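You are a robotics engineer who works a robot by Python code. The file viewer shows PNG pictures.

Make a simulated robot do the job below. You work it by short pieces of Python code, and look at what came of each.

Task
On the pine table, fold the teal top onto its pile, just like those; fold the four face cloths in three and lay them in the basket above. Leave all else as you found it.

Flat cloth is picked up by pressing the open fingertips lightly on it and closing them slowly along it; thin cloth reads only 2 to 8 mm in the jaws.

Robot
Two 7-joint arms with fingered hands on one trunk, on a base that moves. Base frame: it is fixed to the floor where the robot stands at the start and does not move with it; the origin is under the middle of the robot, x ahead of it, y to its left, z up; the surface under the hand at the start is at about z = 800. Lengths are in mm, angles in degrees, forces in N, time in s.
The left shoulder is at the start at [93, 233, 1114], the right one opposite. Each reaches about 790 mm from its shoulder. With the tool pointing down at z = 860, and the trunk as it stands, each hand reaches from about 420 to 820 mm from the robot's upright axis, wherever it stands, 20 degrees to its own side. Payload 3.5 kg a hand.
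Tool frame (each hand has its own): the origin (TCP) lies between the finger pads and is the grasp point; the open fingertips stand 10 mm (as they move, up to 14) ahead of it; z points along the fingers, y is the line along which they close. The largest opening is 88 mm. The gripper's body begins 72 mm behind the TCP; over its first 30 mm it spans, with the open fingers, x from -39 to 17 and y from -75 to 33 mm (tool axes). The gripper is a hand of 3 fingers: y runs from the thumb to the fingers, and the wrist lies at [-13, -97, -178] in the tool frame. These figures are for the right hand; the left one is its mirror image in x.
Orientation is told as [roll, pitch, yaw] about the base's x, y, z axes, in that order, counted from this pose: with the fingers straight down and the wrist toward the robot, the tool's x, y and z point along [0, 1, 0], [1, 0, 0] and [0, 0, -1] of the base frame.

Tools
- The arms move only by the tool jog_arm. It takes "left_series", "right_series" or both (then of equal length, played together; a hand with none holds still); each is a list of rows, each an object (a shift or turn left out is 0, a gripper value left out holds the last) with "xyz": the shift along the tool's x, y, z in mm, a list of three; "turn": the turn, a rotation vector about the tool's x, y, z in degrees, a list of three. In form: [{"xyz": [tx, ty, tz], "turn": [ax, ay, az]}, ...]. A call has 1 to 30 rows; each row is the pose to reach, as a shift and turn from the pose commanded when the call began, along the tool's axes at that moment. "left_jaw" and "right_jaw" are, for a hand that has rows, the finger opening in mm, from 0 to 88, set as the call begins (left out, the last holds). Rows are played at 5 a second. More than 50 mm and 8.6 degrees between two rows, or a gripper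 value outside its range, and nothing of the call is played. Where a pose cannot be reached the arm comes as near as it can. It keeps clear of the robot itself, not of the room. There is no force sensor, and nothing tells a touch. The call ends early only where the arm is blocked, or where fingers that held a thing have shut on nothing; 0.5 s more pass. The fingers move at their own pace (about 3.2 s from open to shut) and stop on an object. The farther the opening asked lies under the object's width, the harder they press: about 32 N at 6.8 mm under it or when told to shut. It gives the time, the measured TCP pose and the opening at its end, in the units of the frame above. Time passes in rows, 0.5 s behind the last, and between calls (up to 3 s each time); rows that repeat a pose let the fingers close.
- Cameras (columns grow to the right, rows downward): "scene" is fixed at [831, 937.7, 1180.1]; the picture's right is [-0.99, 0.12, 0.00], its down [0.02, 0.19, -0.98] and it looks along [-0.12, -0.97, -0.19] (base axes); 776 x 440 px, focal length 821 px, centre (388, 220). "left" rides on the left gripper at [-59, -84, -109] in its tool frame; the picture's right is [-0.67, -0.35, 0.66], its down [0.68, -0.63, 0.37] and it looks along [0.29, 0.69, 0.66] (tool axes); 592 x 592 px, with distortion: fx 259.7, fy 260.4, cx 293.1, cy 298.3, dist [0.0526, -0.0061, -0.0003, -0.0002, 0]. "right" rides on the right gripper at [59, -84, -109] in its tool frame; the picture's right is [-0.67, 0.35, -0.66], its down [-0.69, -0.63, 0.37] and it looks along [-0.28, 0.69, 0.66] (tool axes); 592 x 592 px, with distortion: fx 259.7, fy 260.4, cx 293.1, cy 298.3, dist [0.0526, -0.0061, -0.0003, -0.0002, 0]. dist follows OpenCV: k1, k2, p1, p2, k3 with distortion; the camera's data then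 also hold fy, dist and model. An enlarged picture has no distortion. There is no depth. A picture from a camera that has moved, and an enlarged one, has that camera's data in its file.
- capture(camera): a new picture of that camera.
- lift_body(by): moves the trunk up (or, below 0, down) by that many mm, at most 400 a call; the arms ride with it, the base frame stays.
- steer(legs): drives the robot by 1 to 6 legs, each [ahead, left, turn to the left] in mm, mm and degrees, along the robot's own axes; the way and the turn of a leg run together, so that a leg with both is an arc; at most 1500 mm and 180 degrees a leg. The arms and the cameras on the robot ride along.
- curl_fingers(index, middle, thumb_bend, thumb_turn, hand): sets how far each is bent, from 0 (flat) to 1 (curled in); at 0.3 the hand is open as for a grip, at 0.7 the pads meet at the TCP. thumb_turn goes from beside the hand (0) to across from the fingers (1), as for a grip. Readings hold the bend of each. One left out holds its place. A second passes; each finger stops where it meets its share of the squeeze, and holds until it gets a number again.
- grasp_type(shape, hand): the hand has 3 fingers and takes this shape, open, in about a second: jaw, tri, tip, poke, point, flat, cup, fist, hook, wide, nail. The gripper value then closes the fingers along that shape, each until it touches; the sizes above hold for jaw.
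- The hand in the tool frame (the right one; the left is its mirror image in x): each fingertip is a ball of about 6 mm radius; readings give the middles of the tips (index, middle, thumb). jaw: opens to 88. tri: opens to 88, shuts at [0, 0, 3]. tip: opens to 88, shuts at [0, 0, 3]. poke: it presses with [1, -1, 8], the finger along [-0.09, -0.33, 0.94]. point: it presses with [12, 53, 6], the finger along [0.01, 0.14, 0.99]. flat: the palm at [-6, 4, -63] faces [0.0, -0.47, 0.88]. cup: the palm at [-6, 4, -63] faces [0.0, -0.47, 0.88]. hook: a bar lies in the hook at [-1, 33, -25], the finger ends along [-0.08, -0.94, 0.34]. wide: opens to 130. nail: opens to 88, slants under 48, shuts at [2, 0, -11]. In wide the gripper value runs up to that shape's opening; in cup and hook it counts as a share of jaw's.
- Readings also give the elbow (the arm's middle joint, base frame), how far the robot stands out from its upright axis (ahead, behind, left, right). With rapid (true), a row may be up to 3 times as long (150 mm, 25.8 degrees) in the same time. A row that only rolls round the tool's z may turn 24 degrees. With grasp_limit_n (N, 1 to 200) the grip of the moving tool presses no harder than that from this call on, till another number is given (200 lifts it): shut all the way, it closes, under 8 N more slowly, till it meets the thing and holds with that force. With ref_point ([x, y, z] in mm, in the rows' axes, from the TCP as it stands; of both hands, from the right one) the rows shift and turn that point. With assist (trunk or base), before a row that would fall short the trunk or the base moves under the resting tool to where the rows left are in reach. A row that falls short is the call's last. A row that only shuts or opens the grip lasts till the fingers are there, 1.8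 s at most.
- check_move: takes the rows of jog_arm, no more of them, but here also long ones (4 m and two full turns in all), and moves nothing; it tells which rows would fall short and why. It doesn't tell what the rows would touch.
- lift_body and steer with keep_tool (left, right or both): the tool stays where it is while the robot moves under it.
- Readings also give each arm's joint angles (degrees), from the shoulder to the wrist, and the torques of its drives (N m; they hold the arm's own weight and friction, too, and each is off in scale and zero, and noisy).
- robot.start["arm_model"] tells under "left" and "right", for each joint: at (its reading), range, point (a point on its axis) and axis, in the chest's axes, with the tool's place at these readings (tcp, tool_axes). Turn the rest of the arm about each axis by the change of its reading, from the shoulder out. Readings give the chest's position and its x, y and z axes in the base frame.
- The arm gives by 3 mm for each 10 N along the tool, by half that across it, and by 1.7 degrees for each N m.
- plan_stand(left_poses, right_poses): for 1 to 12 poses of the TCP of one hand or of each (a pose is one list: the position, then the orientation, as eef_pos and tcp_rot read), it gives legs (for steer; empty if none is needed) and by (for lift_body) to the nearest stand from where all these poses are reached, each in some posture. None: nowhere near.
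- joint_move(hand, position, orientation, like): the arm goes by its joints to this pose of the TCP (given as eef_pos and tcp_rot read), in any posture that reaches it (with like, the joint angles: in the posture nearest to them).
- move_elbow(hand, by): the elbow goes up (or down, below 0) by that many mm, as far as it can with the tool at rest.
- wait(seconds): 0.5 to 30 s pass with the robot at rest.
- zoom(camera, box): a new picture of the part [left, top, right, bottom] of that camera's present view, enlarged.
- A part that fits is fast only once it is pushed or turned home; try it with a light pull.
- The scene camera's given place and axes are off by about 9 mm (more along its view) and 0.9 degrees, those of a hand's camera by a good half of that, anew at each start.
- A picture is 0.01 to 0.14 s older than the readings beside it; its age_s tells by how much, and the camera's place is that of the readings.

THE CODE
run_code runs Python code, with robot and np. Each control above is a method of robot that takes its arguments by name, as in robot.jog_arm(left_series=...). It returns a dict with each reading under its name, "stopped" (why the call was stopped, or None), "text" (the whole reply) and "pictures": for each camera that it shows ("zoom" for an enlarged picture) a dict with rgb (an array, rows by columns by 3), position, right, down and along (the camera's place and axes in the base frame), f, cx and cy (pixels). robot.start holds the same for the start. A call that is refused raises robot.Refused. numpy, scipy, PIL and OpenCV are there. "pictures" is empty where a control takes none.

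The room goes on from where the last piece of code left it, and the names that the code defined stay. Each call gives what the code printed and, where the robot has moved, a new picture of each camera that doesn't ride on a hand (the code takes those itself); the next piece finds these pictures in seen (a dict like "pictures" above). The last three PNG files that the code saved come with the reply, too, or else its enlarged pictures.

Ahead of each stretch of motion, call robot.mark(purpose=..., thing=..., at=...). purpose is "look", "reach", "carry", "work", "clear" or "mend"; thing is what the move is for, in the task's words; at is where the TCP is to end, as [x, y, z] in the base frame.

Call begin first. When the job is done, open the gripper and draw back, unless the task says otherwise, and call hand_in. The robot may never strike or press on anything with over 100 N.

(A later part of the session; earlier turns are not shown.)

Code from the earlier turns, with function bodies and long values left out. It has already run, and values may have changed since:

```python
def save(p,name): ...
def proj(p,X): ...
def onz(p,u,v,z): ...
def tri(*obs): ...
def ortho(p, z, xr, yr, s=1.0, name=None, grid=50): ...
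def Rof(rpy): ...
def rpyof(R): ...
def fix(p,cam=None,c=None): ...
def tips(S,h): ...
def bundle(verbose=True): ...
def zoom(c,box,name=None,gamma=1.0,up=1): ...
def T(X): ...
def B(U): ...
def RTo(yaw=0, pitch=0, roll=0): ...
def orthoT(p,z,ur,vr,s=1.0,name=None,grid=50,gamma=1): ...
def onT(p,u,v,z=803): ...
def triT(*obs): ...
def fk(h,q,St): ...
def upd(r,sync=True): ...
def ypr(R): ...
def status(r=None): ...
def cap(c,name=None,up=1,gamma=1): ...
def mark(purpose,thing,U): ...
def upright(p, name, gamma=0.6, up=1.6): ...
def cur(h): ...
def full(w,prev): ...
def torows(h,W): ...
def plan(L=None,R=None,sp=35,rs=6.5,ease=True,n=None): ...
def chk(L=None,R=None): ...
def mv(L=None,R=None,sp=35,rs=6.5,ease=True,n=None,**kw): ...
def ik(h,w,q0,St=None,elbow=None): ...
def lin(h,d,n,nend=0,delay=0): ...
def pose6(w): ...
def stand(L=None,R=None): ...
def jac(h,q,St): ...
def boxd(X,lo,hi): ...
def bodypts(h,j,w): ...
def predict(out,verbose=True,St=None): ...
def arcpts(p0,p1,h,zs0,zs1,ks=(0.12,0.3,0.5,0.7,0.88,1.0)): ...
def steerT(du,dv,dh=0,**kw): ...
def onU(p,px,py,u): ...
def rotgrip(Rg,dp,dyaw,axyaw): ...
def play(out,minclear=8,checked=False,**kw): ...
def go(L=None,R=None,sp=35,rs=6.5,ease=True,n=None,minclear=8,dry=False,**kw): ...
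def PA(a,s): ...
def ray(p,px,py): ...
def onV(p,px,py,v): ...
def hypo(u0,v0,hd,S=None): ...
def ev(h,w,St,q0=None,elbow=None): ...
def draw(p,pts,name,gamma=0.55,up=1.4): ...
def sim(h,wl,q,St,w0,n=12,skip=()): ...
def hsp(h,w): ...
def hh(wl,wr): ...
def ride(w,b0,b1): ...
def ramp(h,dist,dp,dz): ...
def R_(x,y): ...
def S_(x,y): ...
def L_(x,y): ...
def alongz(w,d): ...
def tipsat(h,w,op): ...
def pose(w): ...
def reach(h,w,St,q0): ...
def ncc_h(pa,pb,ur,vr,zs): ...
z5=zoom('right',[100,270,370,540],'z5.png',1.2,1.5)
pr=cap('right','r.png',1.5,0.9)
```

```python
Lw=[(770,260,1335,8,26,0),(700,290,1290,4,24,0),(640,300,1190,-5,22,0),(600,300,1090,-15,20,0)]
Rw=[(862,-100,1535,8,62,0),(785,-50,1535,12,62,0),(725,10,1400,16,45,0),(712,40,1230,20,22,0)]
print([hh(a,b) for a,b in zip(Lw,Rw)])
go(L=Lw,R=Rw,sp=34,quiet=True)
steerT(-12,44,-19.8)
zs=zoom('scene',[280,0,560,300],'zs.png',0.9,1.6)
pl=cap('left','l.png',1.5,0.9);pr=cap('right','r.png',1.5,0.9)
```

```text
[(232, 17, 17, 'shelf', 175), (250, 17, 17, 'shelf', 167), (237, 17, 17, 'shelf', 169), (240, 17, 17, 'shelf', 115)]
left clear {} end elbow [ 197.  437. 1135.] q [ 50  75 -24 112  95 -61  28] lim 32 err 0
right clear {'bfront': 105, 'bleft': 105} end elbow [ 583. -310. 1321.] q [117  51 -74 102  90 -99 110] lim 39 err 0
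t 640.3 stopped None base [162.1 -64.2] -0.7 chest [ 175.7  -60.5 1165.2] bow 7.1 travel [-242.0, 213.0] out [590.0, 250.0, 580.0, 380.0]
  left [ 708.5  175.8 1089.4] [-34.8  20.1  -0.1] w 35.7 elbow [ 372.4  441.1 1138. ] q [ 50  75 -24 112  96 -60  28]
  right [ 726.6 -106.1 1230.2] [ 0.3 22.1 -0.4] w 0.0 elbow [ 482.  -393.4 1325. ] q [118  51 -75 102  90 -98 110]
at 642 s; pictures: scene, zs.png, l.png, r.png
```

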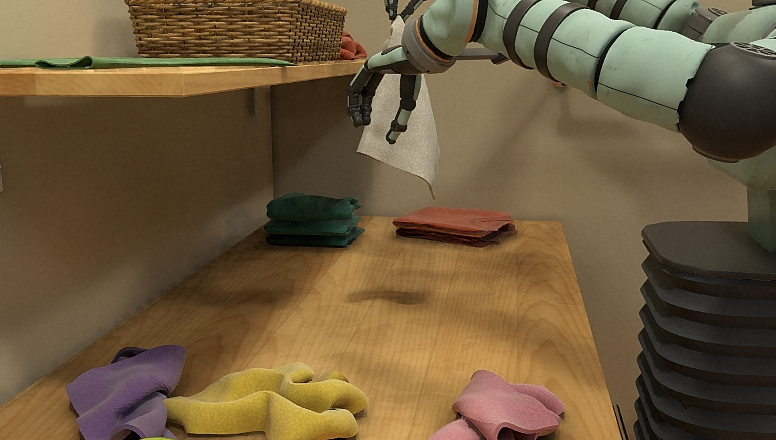

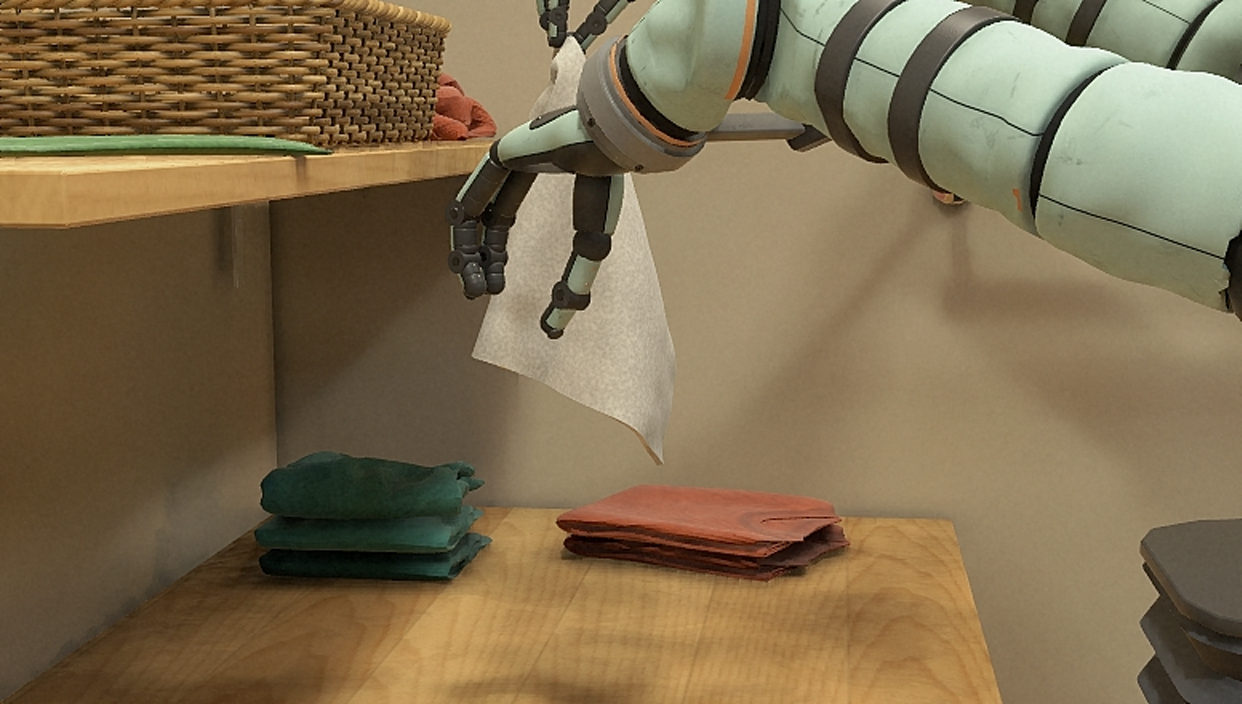

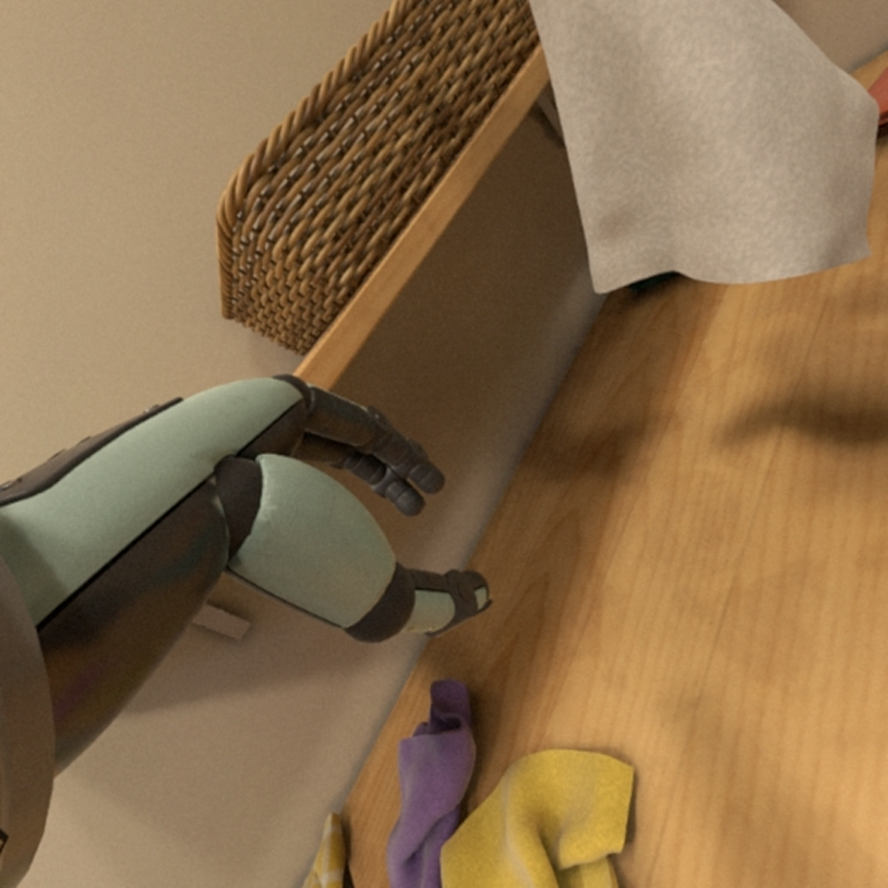

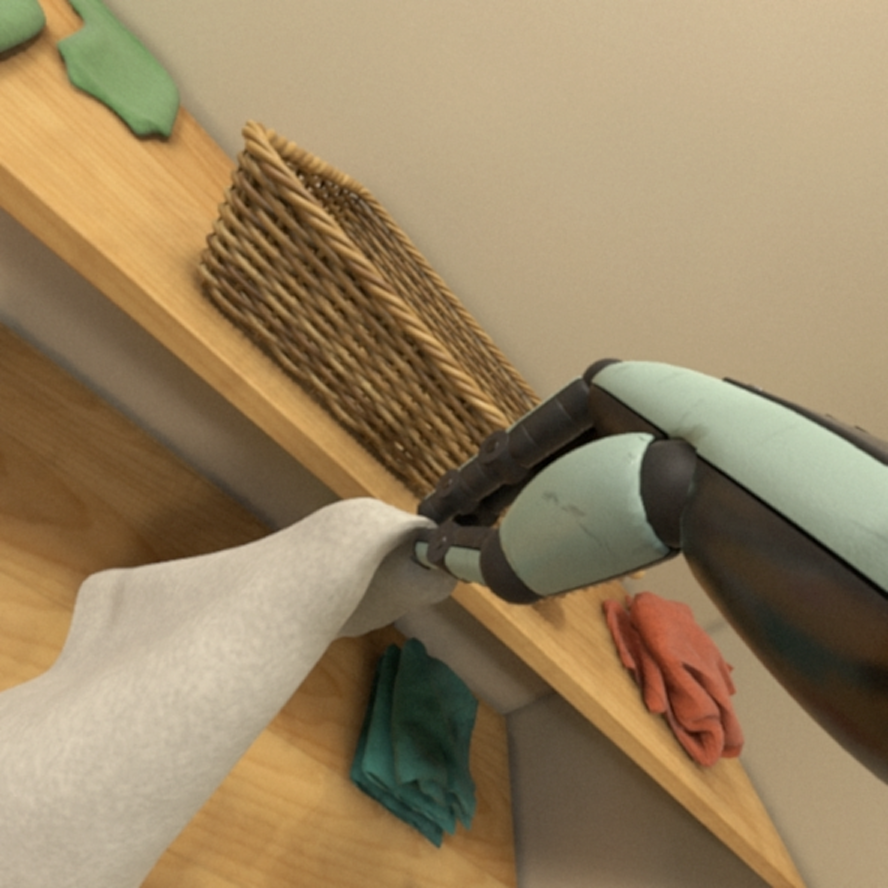

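```python
A_=triT((zs,473/1.6,356/1.6),(pl,597/1.5,292/1.5));print('A',A_, triT((zs,473/1.6,356/1.6),(pr,88/1.5,577/1.5)))
print('B',triT((zs,661/1.6,464/1.6),(pl,869/1.5,258/1.5)))
print('edgeAB',triT((zs,525/1.6,374/1.6),(pl,677/1.5,272/1.5)))
print('edgeAD',triT((zs,497/1.6,285/1.6),(pl,575/1.5,180/1.5)))
print('bulge',triT((zs,675/1.6,360/1.6),(pl,878/1.5,110/1.5)))
```

```text
A (array([ 773.2,  -37.9, 1032.9]), [0.4, 0.4]) (array([ 766.2,  -26.5, 1031.4]), [5.2, 5.2])
B (array([659.7, -72.7, 962.3]), [2.0, 2.0])
edgeAB (array([ 739. ,  -57.7, 1015.1]), [6.1, 6.1])
edgeAD (array([ 768.9,  -83.1, 1083.1]), [10.7, 10.7])
bulge (array([ 651.3, -101.1, 1024.4]), [1.1, 1.1])
at 642 s; pictures: none, as the robot has not moved
```

```python
Lw=[(700,130,1030,-25,14,-30),(715,45,1000,-15,8,-58)]
Rw=[(725,-108,1195,22,16,0),(722,-112,1165,45,12,0)]
print([hh(a,b) for a,b in zip(Lw,Rw)],hh((708,-40,965,-15,8,-58),Rw[-1]))
mark('reach','grey face cloth',(708,-40,965))
go(L=Lw,R=Rw,sp=28,lj=34)
zs=zoom('scene',[300,50,520,300],'zs.png',0.9,1.6)
pl=cap('left','l.png',1.5,0.9);pr=cap('right','r.png',1.5,0.9)
```

```text
[(250, 2, 0, 'shelf', 87), (200, 1, 0, 'shelf', 77)] (173, 3, 0, 'shelf', 77)
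left clear {'shelf': 83, 'pink': 110} end elbow [ 411.  374. 1024.] q [ 44  50 -30  95 111 -46  36] lim 33 err 0
right clear {'shelf': 93, 'bfront': 76} end elbow [ 487. -446. 1242.] q [ 97  57 -60  96 105 -68  39] lim 41 err 0
t 644.8 stopped None base [162.  -64.2] -0.7 chest [ 176.1  -61.6 1165.2] bow 7.1 travel [-242.0, 213.0] out [610.0, 250.0, 520.0, 460.0]
  left [715.2  44.9 999.9] [-14.8   8.  -58.1] w 34.8 elbow [ 407.7  376.  1027. ] q [ 44  51 -30  96 111 -45  36]
  right [ 722.  -113.  1165.4] [44.7 12.2  0.4] w 0.0 elbow [ 486.1 -450.3 1242. ] q [ 96  57 -60  97 105 -68  40]
at 646 s; pictures: scene, zs.png, l.png, r.png
```

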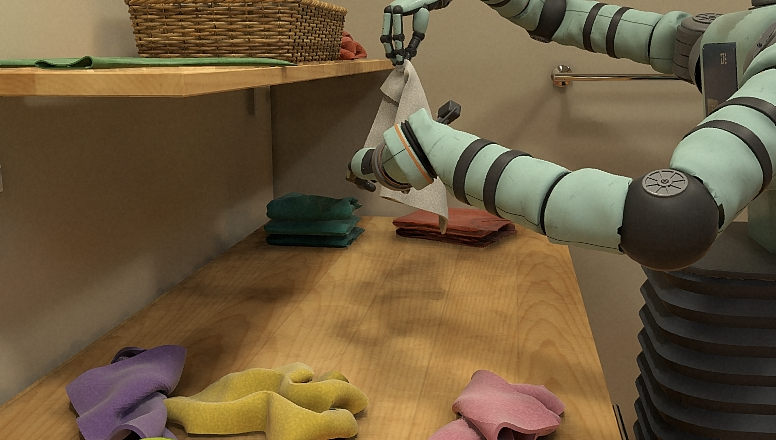

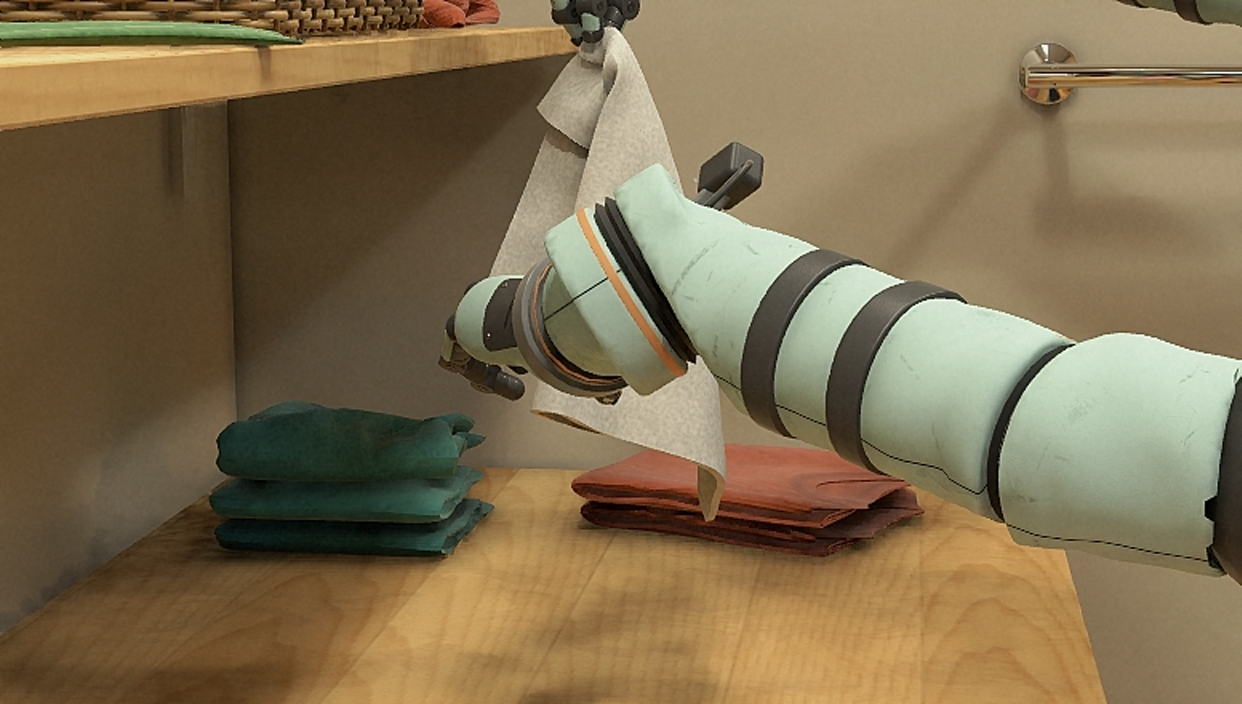

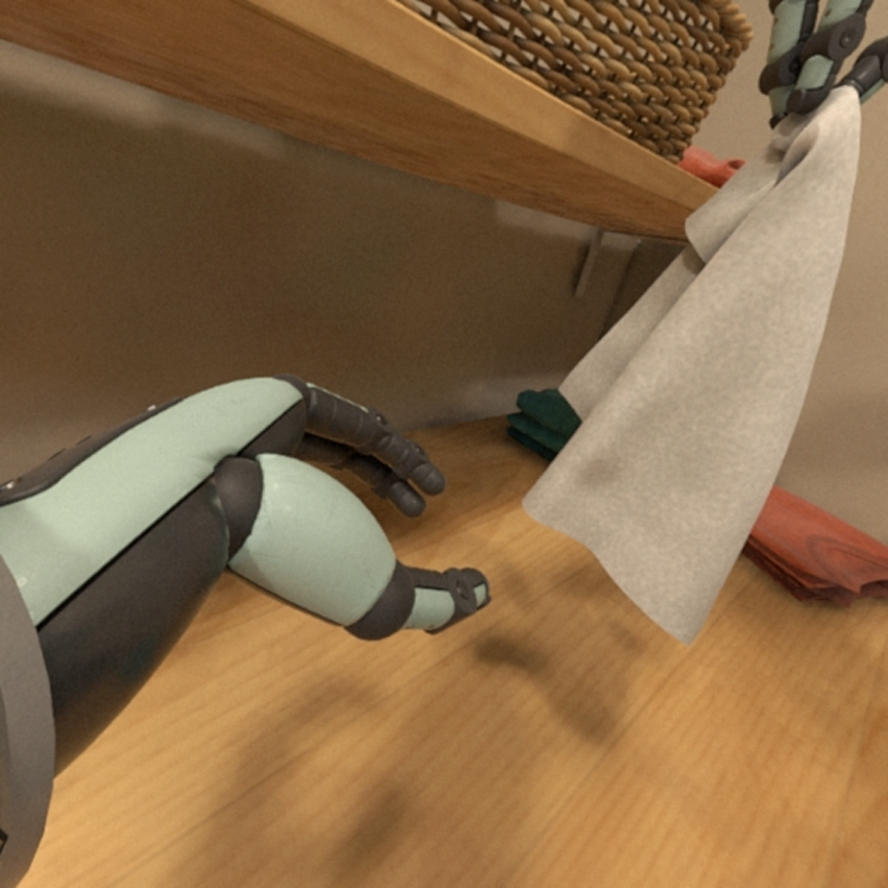

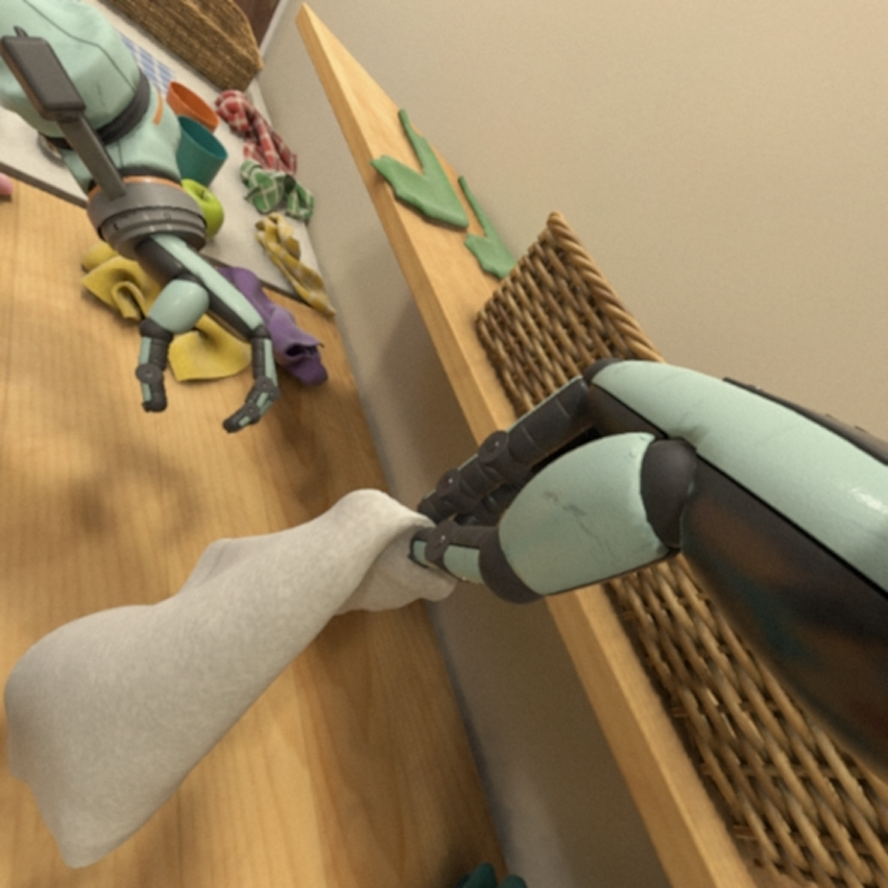

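```python
z3=zoom('scene',[355,175,455,245],'z3.png',0.9,1.5)
z4=zoom('left',[320,230,480,440],'z4.png',1.1,1.5)
print(triT((zs,533/1.6,410/1.6),(pl,523/1.5,503/1.5)))
```

```text
(array([740.8, -47.4, 965.6]), [1.9, 1.9])
at 646 s; pictures: z3.png, z4.png
```

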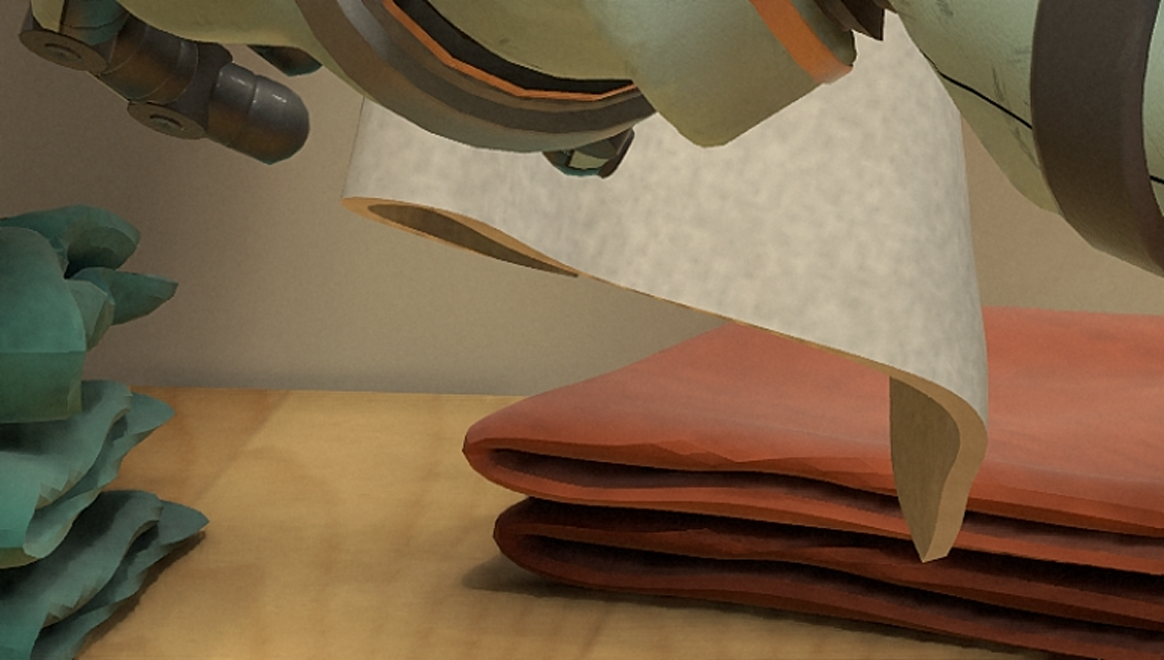

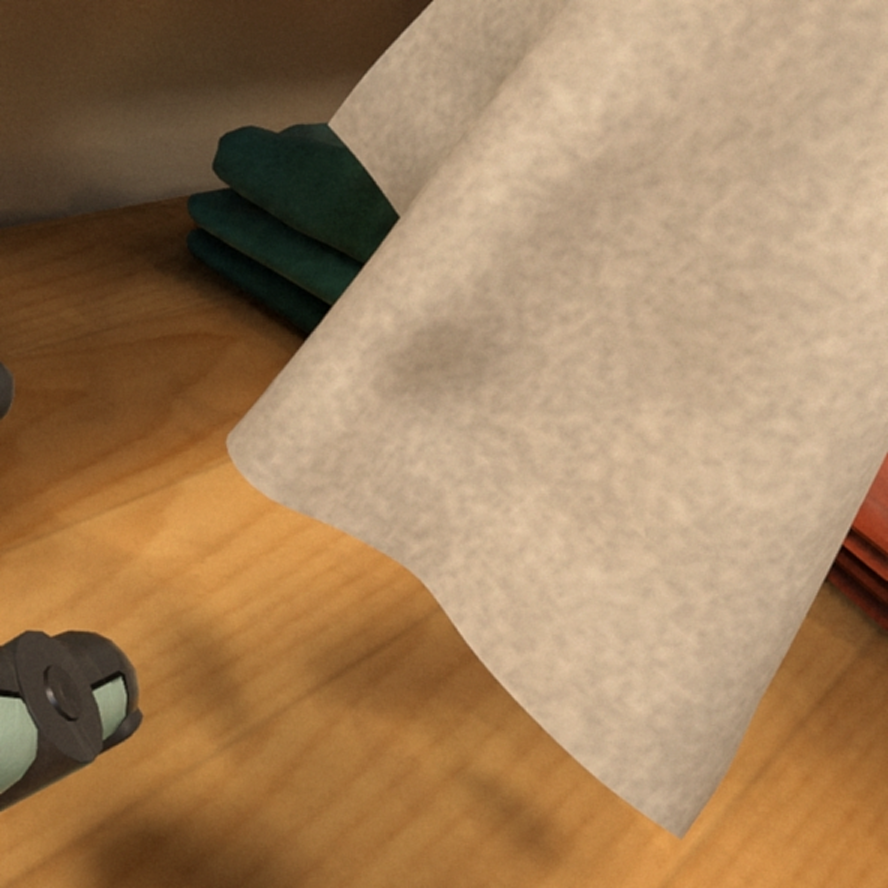

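```python
Rw=[(765,-105,1095,78,5,0),(715,-105,1052,80,5,0),(640,-105,997,80,5,0),(570,-105,927,80,5,0),(522,-105,882,80,5,0)]
Lw=[(705,95,1020,-35,12,-35),(700,105,1010,-48,14,-22),(695,100,995,-58,14,-12),(690,90,970,-68,14,-4),(685,70,945,-75,12,0)]
print([hh(a,b) for a,b in zip(Lw,Rw)])
mark('work','grey face cloth',Rw[-1][:3])
go(L=Lw,R=Rw,sp=[30,22,22,22,22],quiet=True)
zs=zoom('scene',[370,210,560,340],'zs.png',0.9,1.6)
pl=cap('left','l.png',1.5,0.9);pr=cap('right','r.png',1.5,0.9)
```

```text
[(179, 2, 2, 'shelf', 26), (166, 2, 2, 'shelf', 71), (160, 2, 7, 'shelf', 107), (176, 2, 8, 'shelf', 111), (186, 2, 8, 'shelf', 114)]
left clear {'shelf': 84, 'pink': 112, 'bfront': 114, 'bleft': 114} end elbow [ 432.  360. 1035.] q [ 49  48 -31  95 113 -77 -16] lim 41 err 0
right clear {'rail': 84, 'shelf': 31, 'bfront': 29, 'bright': 48} end elbow [ 434. -493. 1061.] q [ 55  54 -63 126  82 -56  14] lim 18 err 0
at 652 s; pictures: scene, zs.png, l.png, r.png
```

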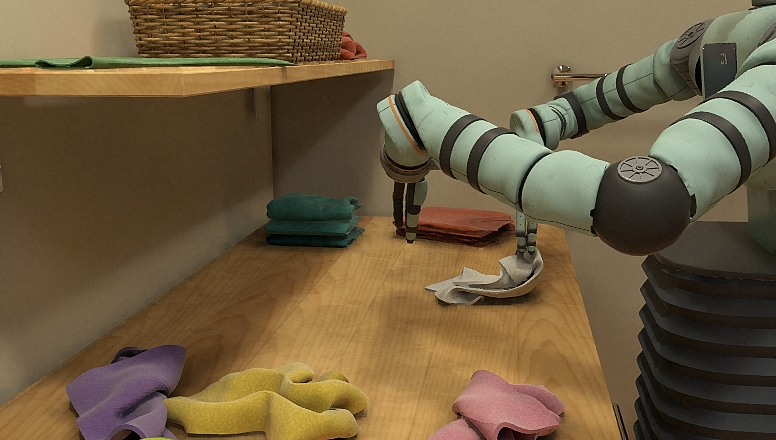

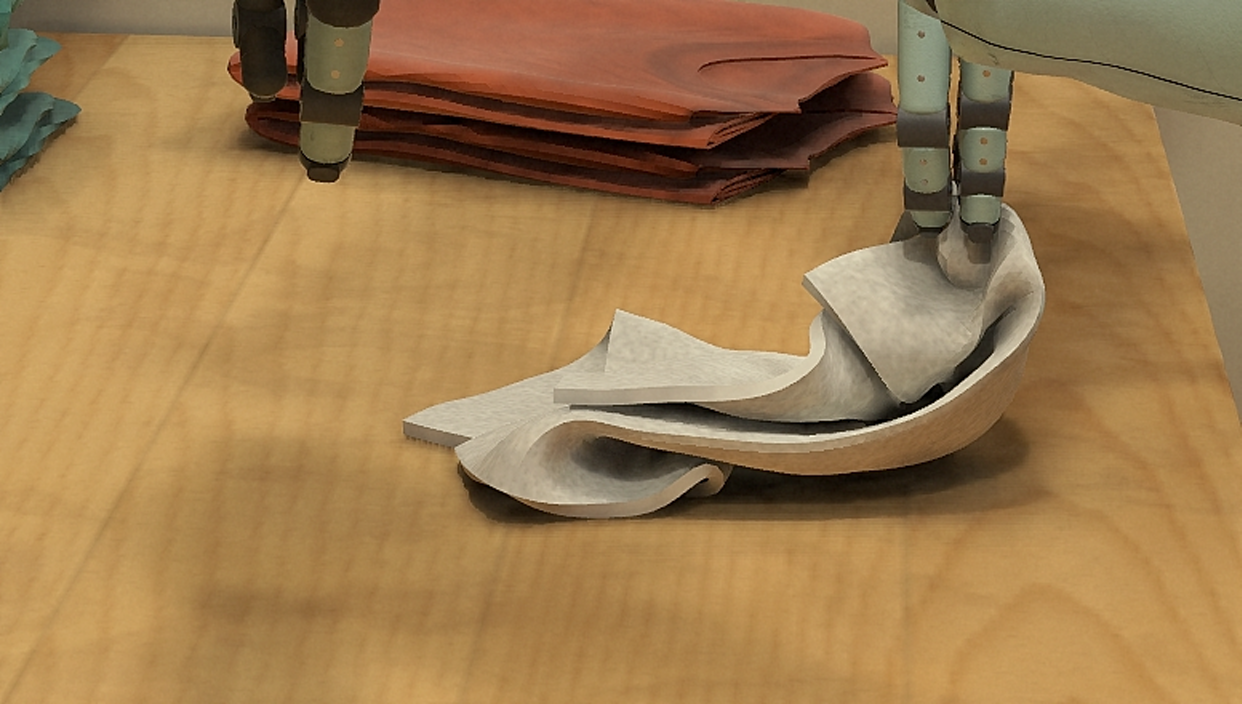

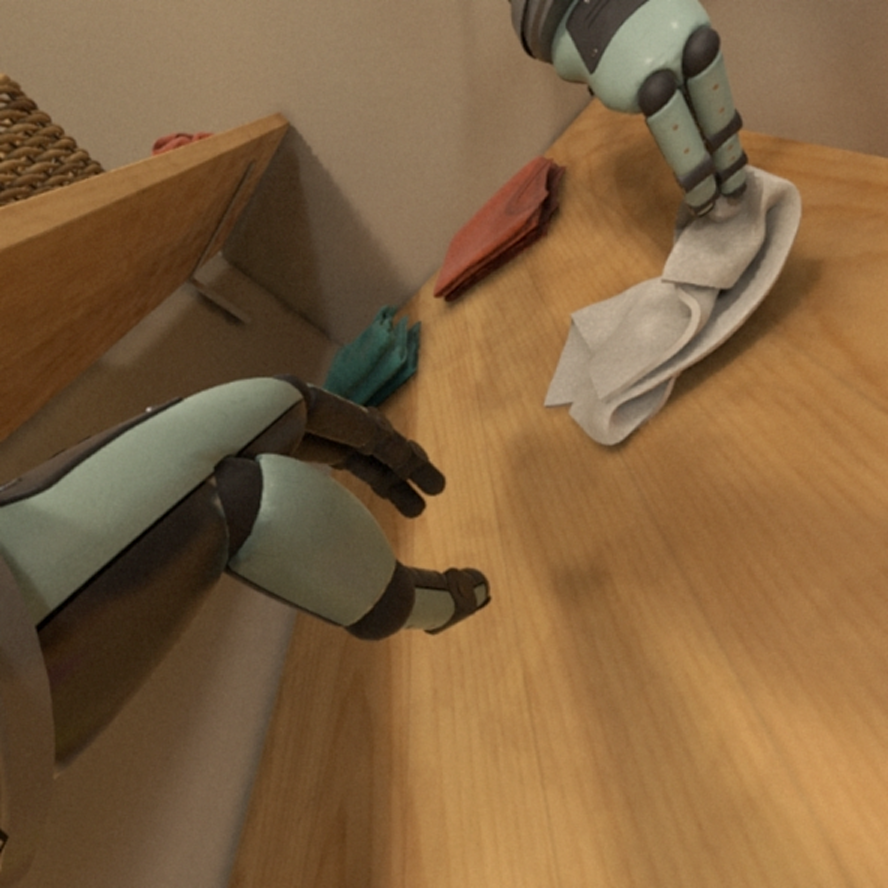

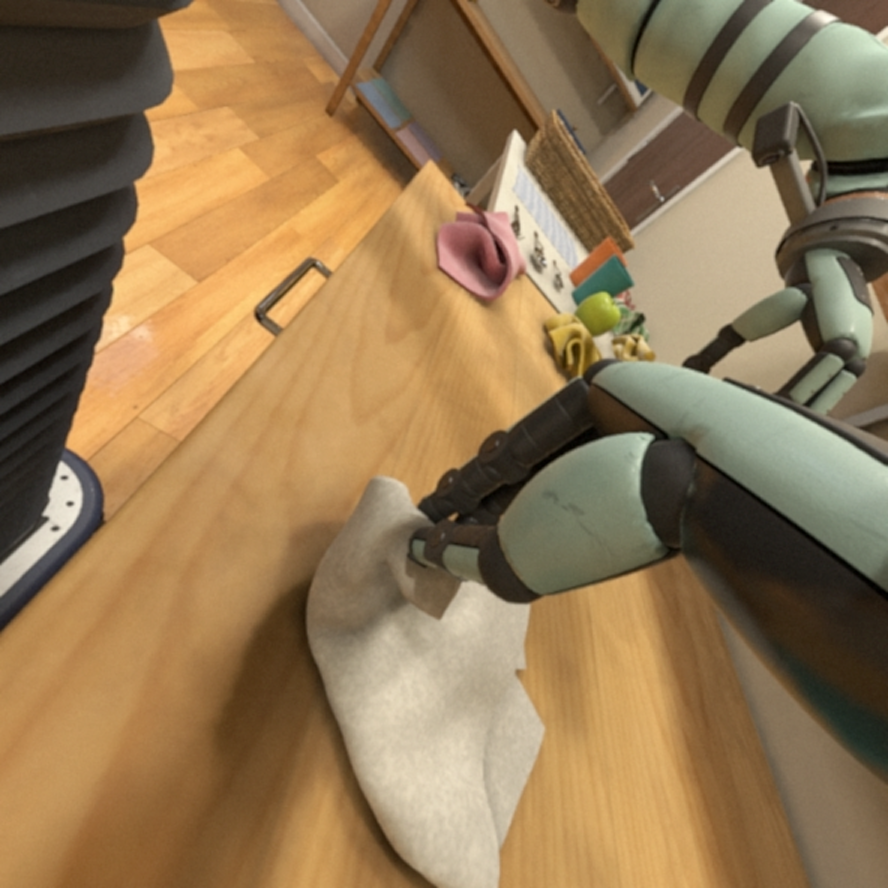

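```python
zl=zoom('left',[350,105,550,305],'zl.png',1.1,1.8)
zr=zoom('right',[200,370,400,590],'zr.png',1.2,1.5)
zs=zoom('scene',[415,245,550,315],'zs.png',0.9,1.6)
```

```text
at 652 s; pictures: zl.png, zr.png, zs.png
```

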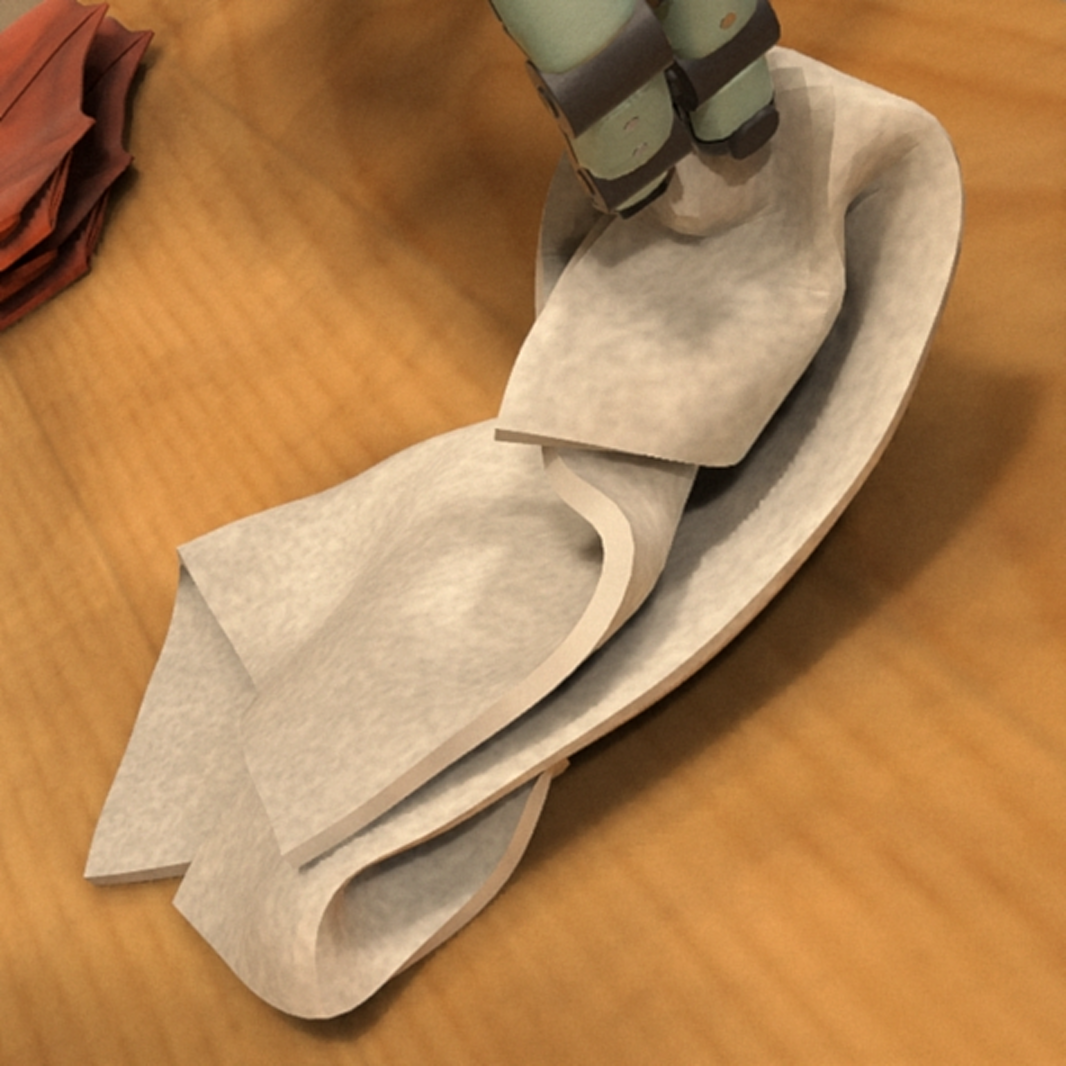

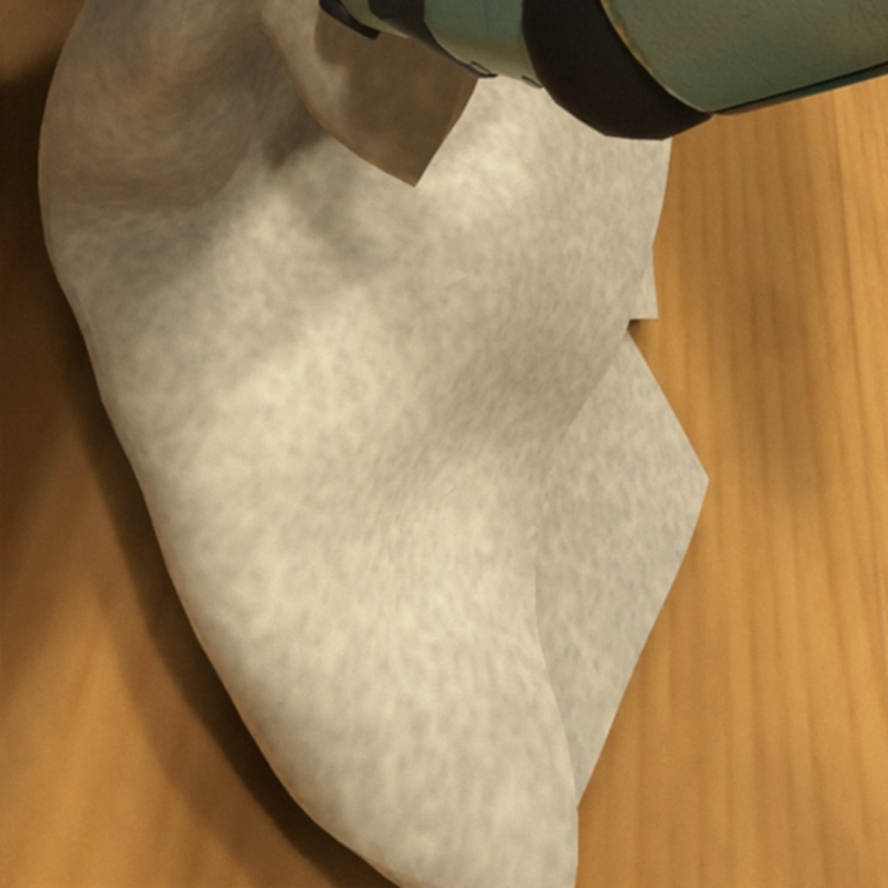

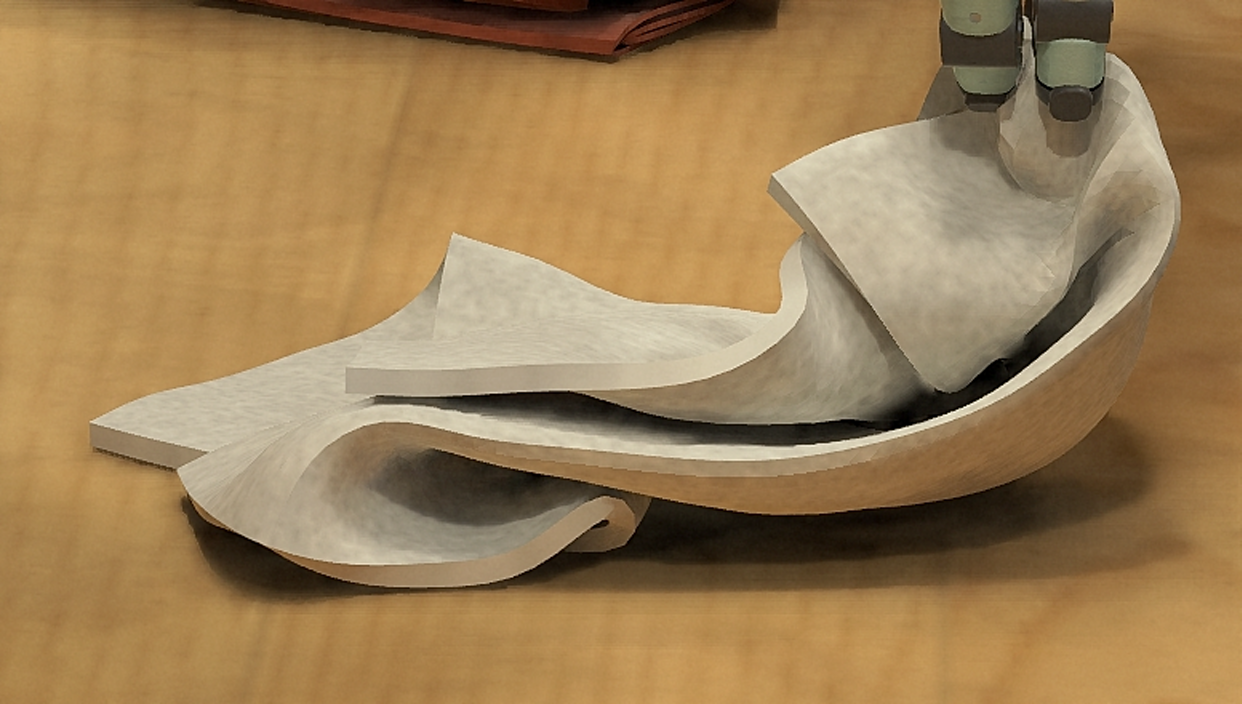

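```python
def R_(x,y): return (zr,x/1.5,y/1.5)
def S_(x,y): return (zs,x/1.6,y/1.6)
def L_(x,y): return (zl,x/1.8,y/1.8)
print('A?',triT(S_(178,470),L_(174,903)),triT(S_(178,470),R_(657,318)))
print('B',triT(S_(90,424),L_(86,878)),triT(S_(90,424),R_(708,482)))
print('C',triT(S_(346,370),L_(285,856)))
print('lip',triT(S_(400,570),L_(400,975)),'tuck',triT(S_(610,500),L_(550,770)))
print('cone',triT(S_(290,550),L_(310,1015)))
z3=zoom('scene',[420,275,490,312],'z3.png',0.9,1.5)
z4=zoom('left',[360,225,460,325],'z4.png',1.1,1.5)
z5=zoom('right',[290,385,390,485],'z5.png',1.2,1.5)
```

```text
A? (array([662.6, -99.1, 805.3]), [0.3, 0.3]) (array([ 663.6, -102. ,  805.6]), [1.6, 1.6])
B (array([ 680.4, -125.5,  805. ]), [0.3, 0.3]) (array([ 681.6, -128.3,  805.6]), [1.9, 1.9])
C (array([631.3, -59.3, 835.6]), [0.0, 0.0])
lip (array([624.5, -44.1, 807. ]), [3.6, 3.6]) tuck (array([587.6, -62.3, 814.6]), [0.3, 0.3])
cone (array([642.1, -44.1, 809.8]), [3.3, 3.3])
at 652 s; pictures: z3.png, z4.png, z5.png
```

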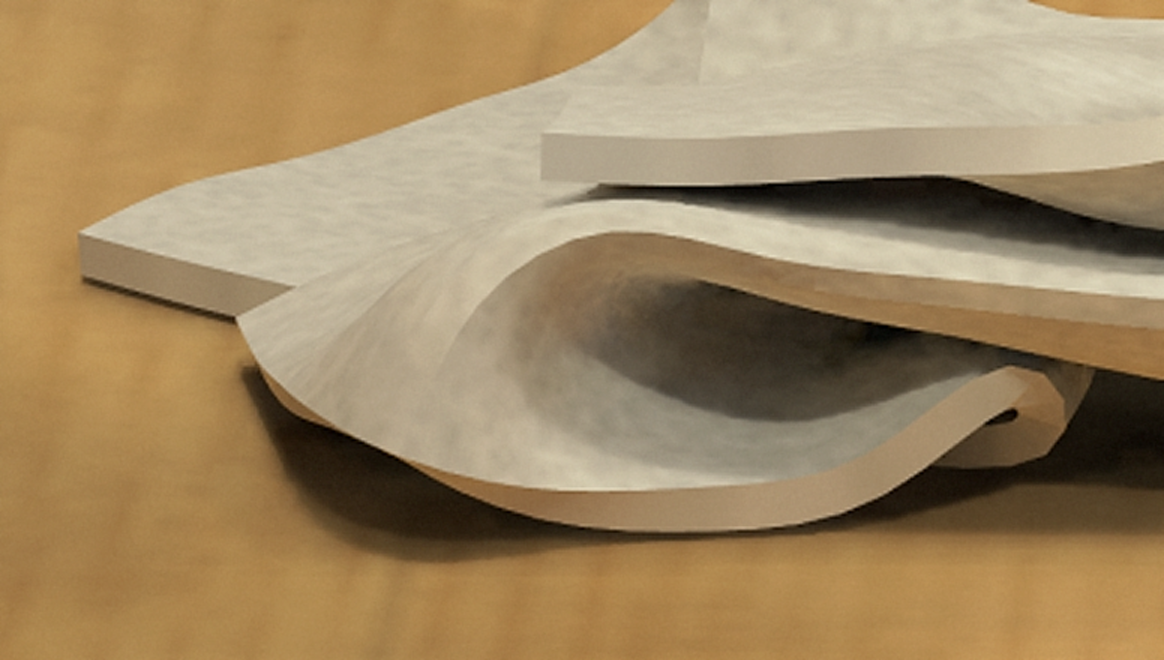

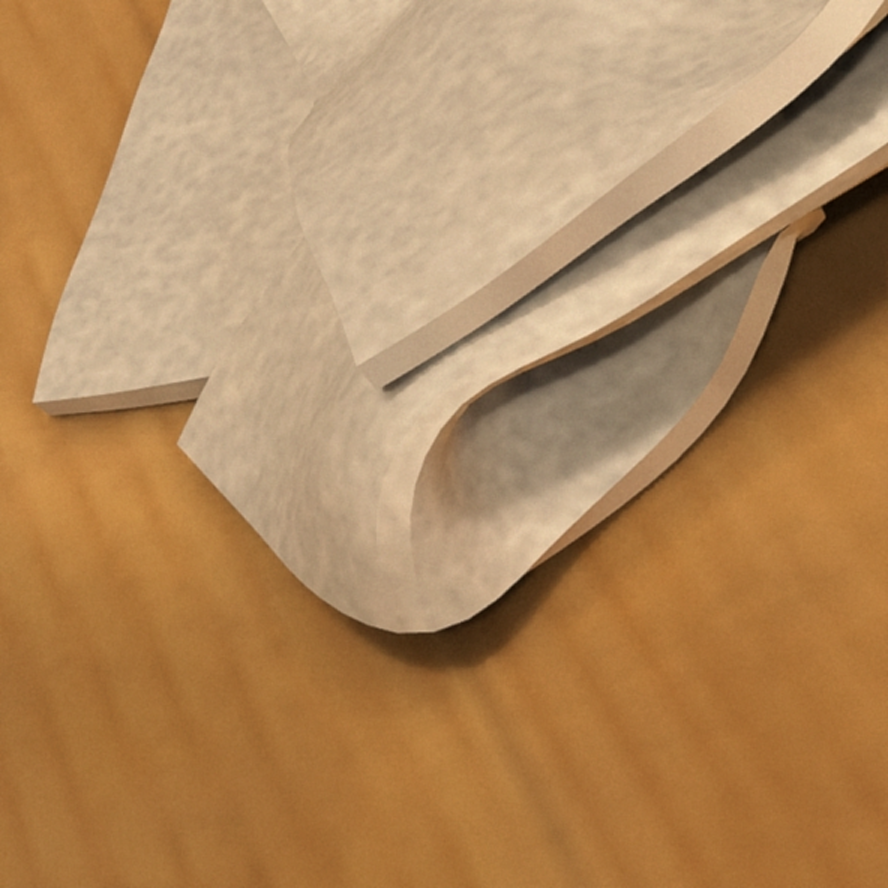

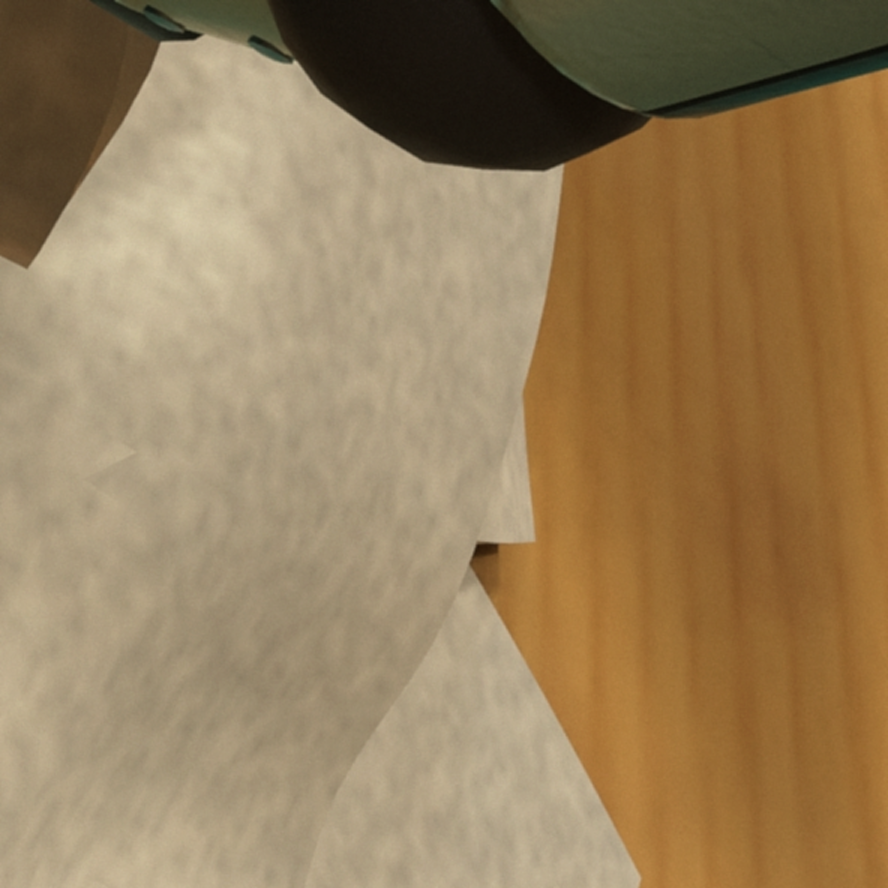

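```python
G=np.array((647.5,-74,816.3,-85,3,0))
mark('reach','grey face cloth',G[:3])
print(hh(G,cur('right')))
go(L=[(665,-30,895,-82,6,0),(652,-74,846,-85,3,0)],sp=24,lj=28)
zl=zoom('left',[230,300,430,500],'zl.png',1.2,1.5)
pts=tipsat('left',G,28)
draw(zl,pts,'zl.png',1.2,1.5)
zs=zoom('scene',[405,255,500,315],'zs.png',0.9,1.6);draw(zs,pts,'zs.png',0.9,1.6)
```

```text
(81, 17, 7, 'shelf', 179)
left clear {'shelf': 114, 'table': 92, 'pink': 67} end elbow [470. 251. 998.] q [ 55  27 -48  85  96 -75 -14] lim 49 err 0
t 654.3 stopped None base [162.  -64.2] -0.7 chest [ 175.7  -62.4 1164.9] bow 7.1 travel [-242.0, 213.0] out [540.0, 250.0, 390.0, 500.0]
  left [651.8 -74.8 846. ] [-85.    3.   -0.1] w 28.1 elbow [ 470.1  253.1 1000. ] q [ 56  28 -48  86  96 -74 -13]
  right [ 522.1 -105.4  881.5] [79.9  5.1  0. ] w 0.0 elbow [ 432.6 -493.8 1059. ] q [ 55  54 -63 126  81 -57  15]
at 654 s; pictures: scene, zl.png, zs.png
```

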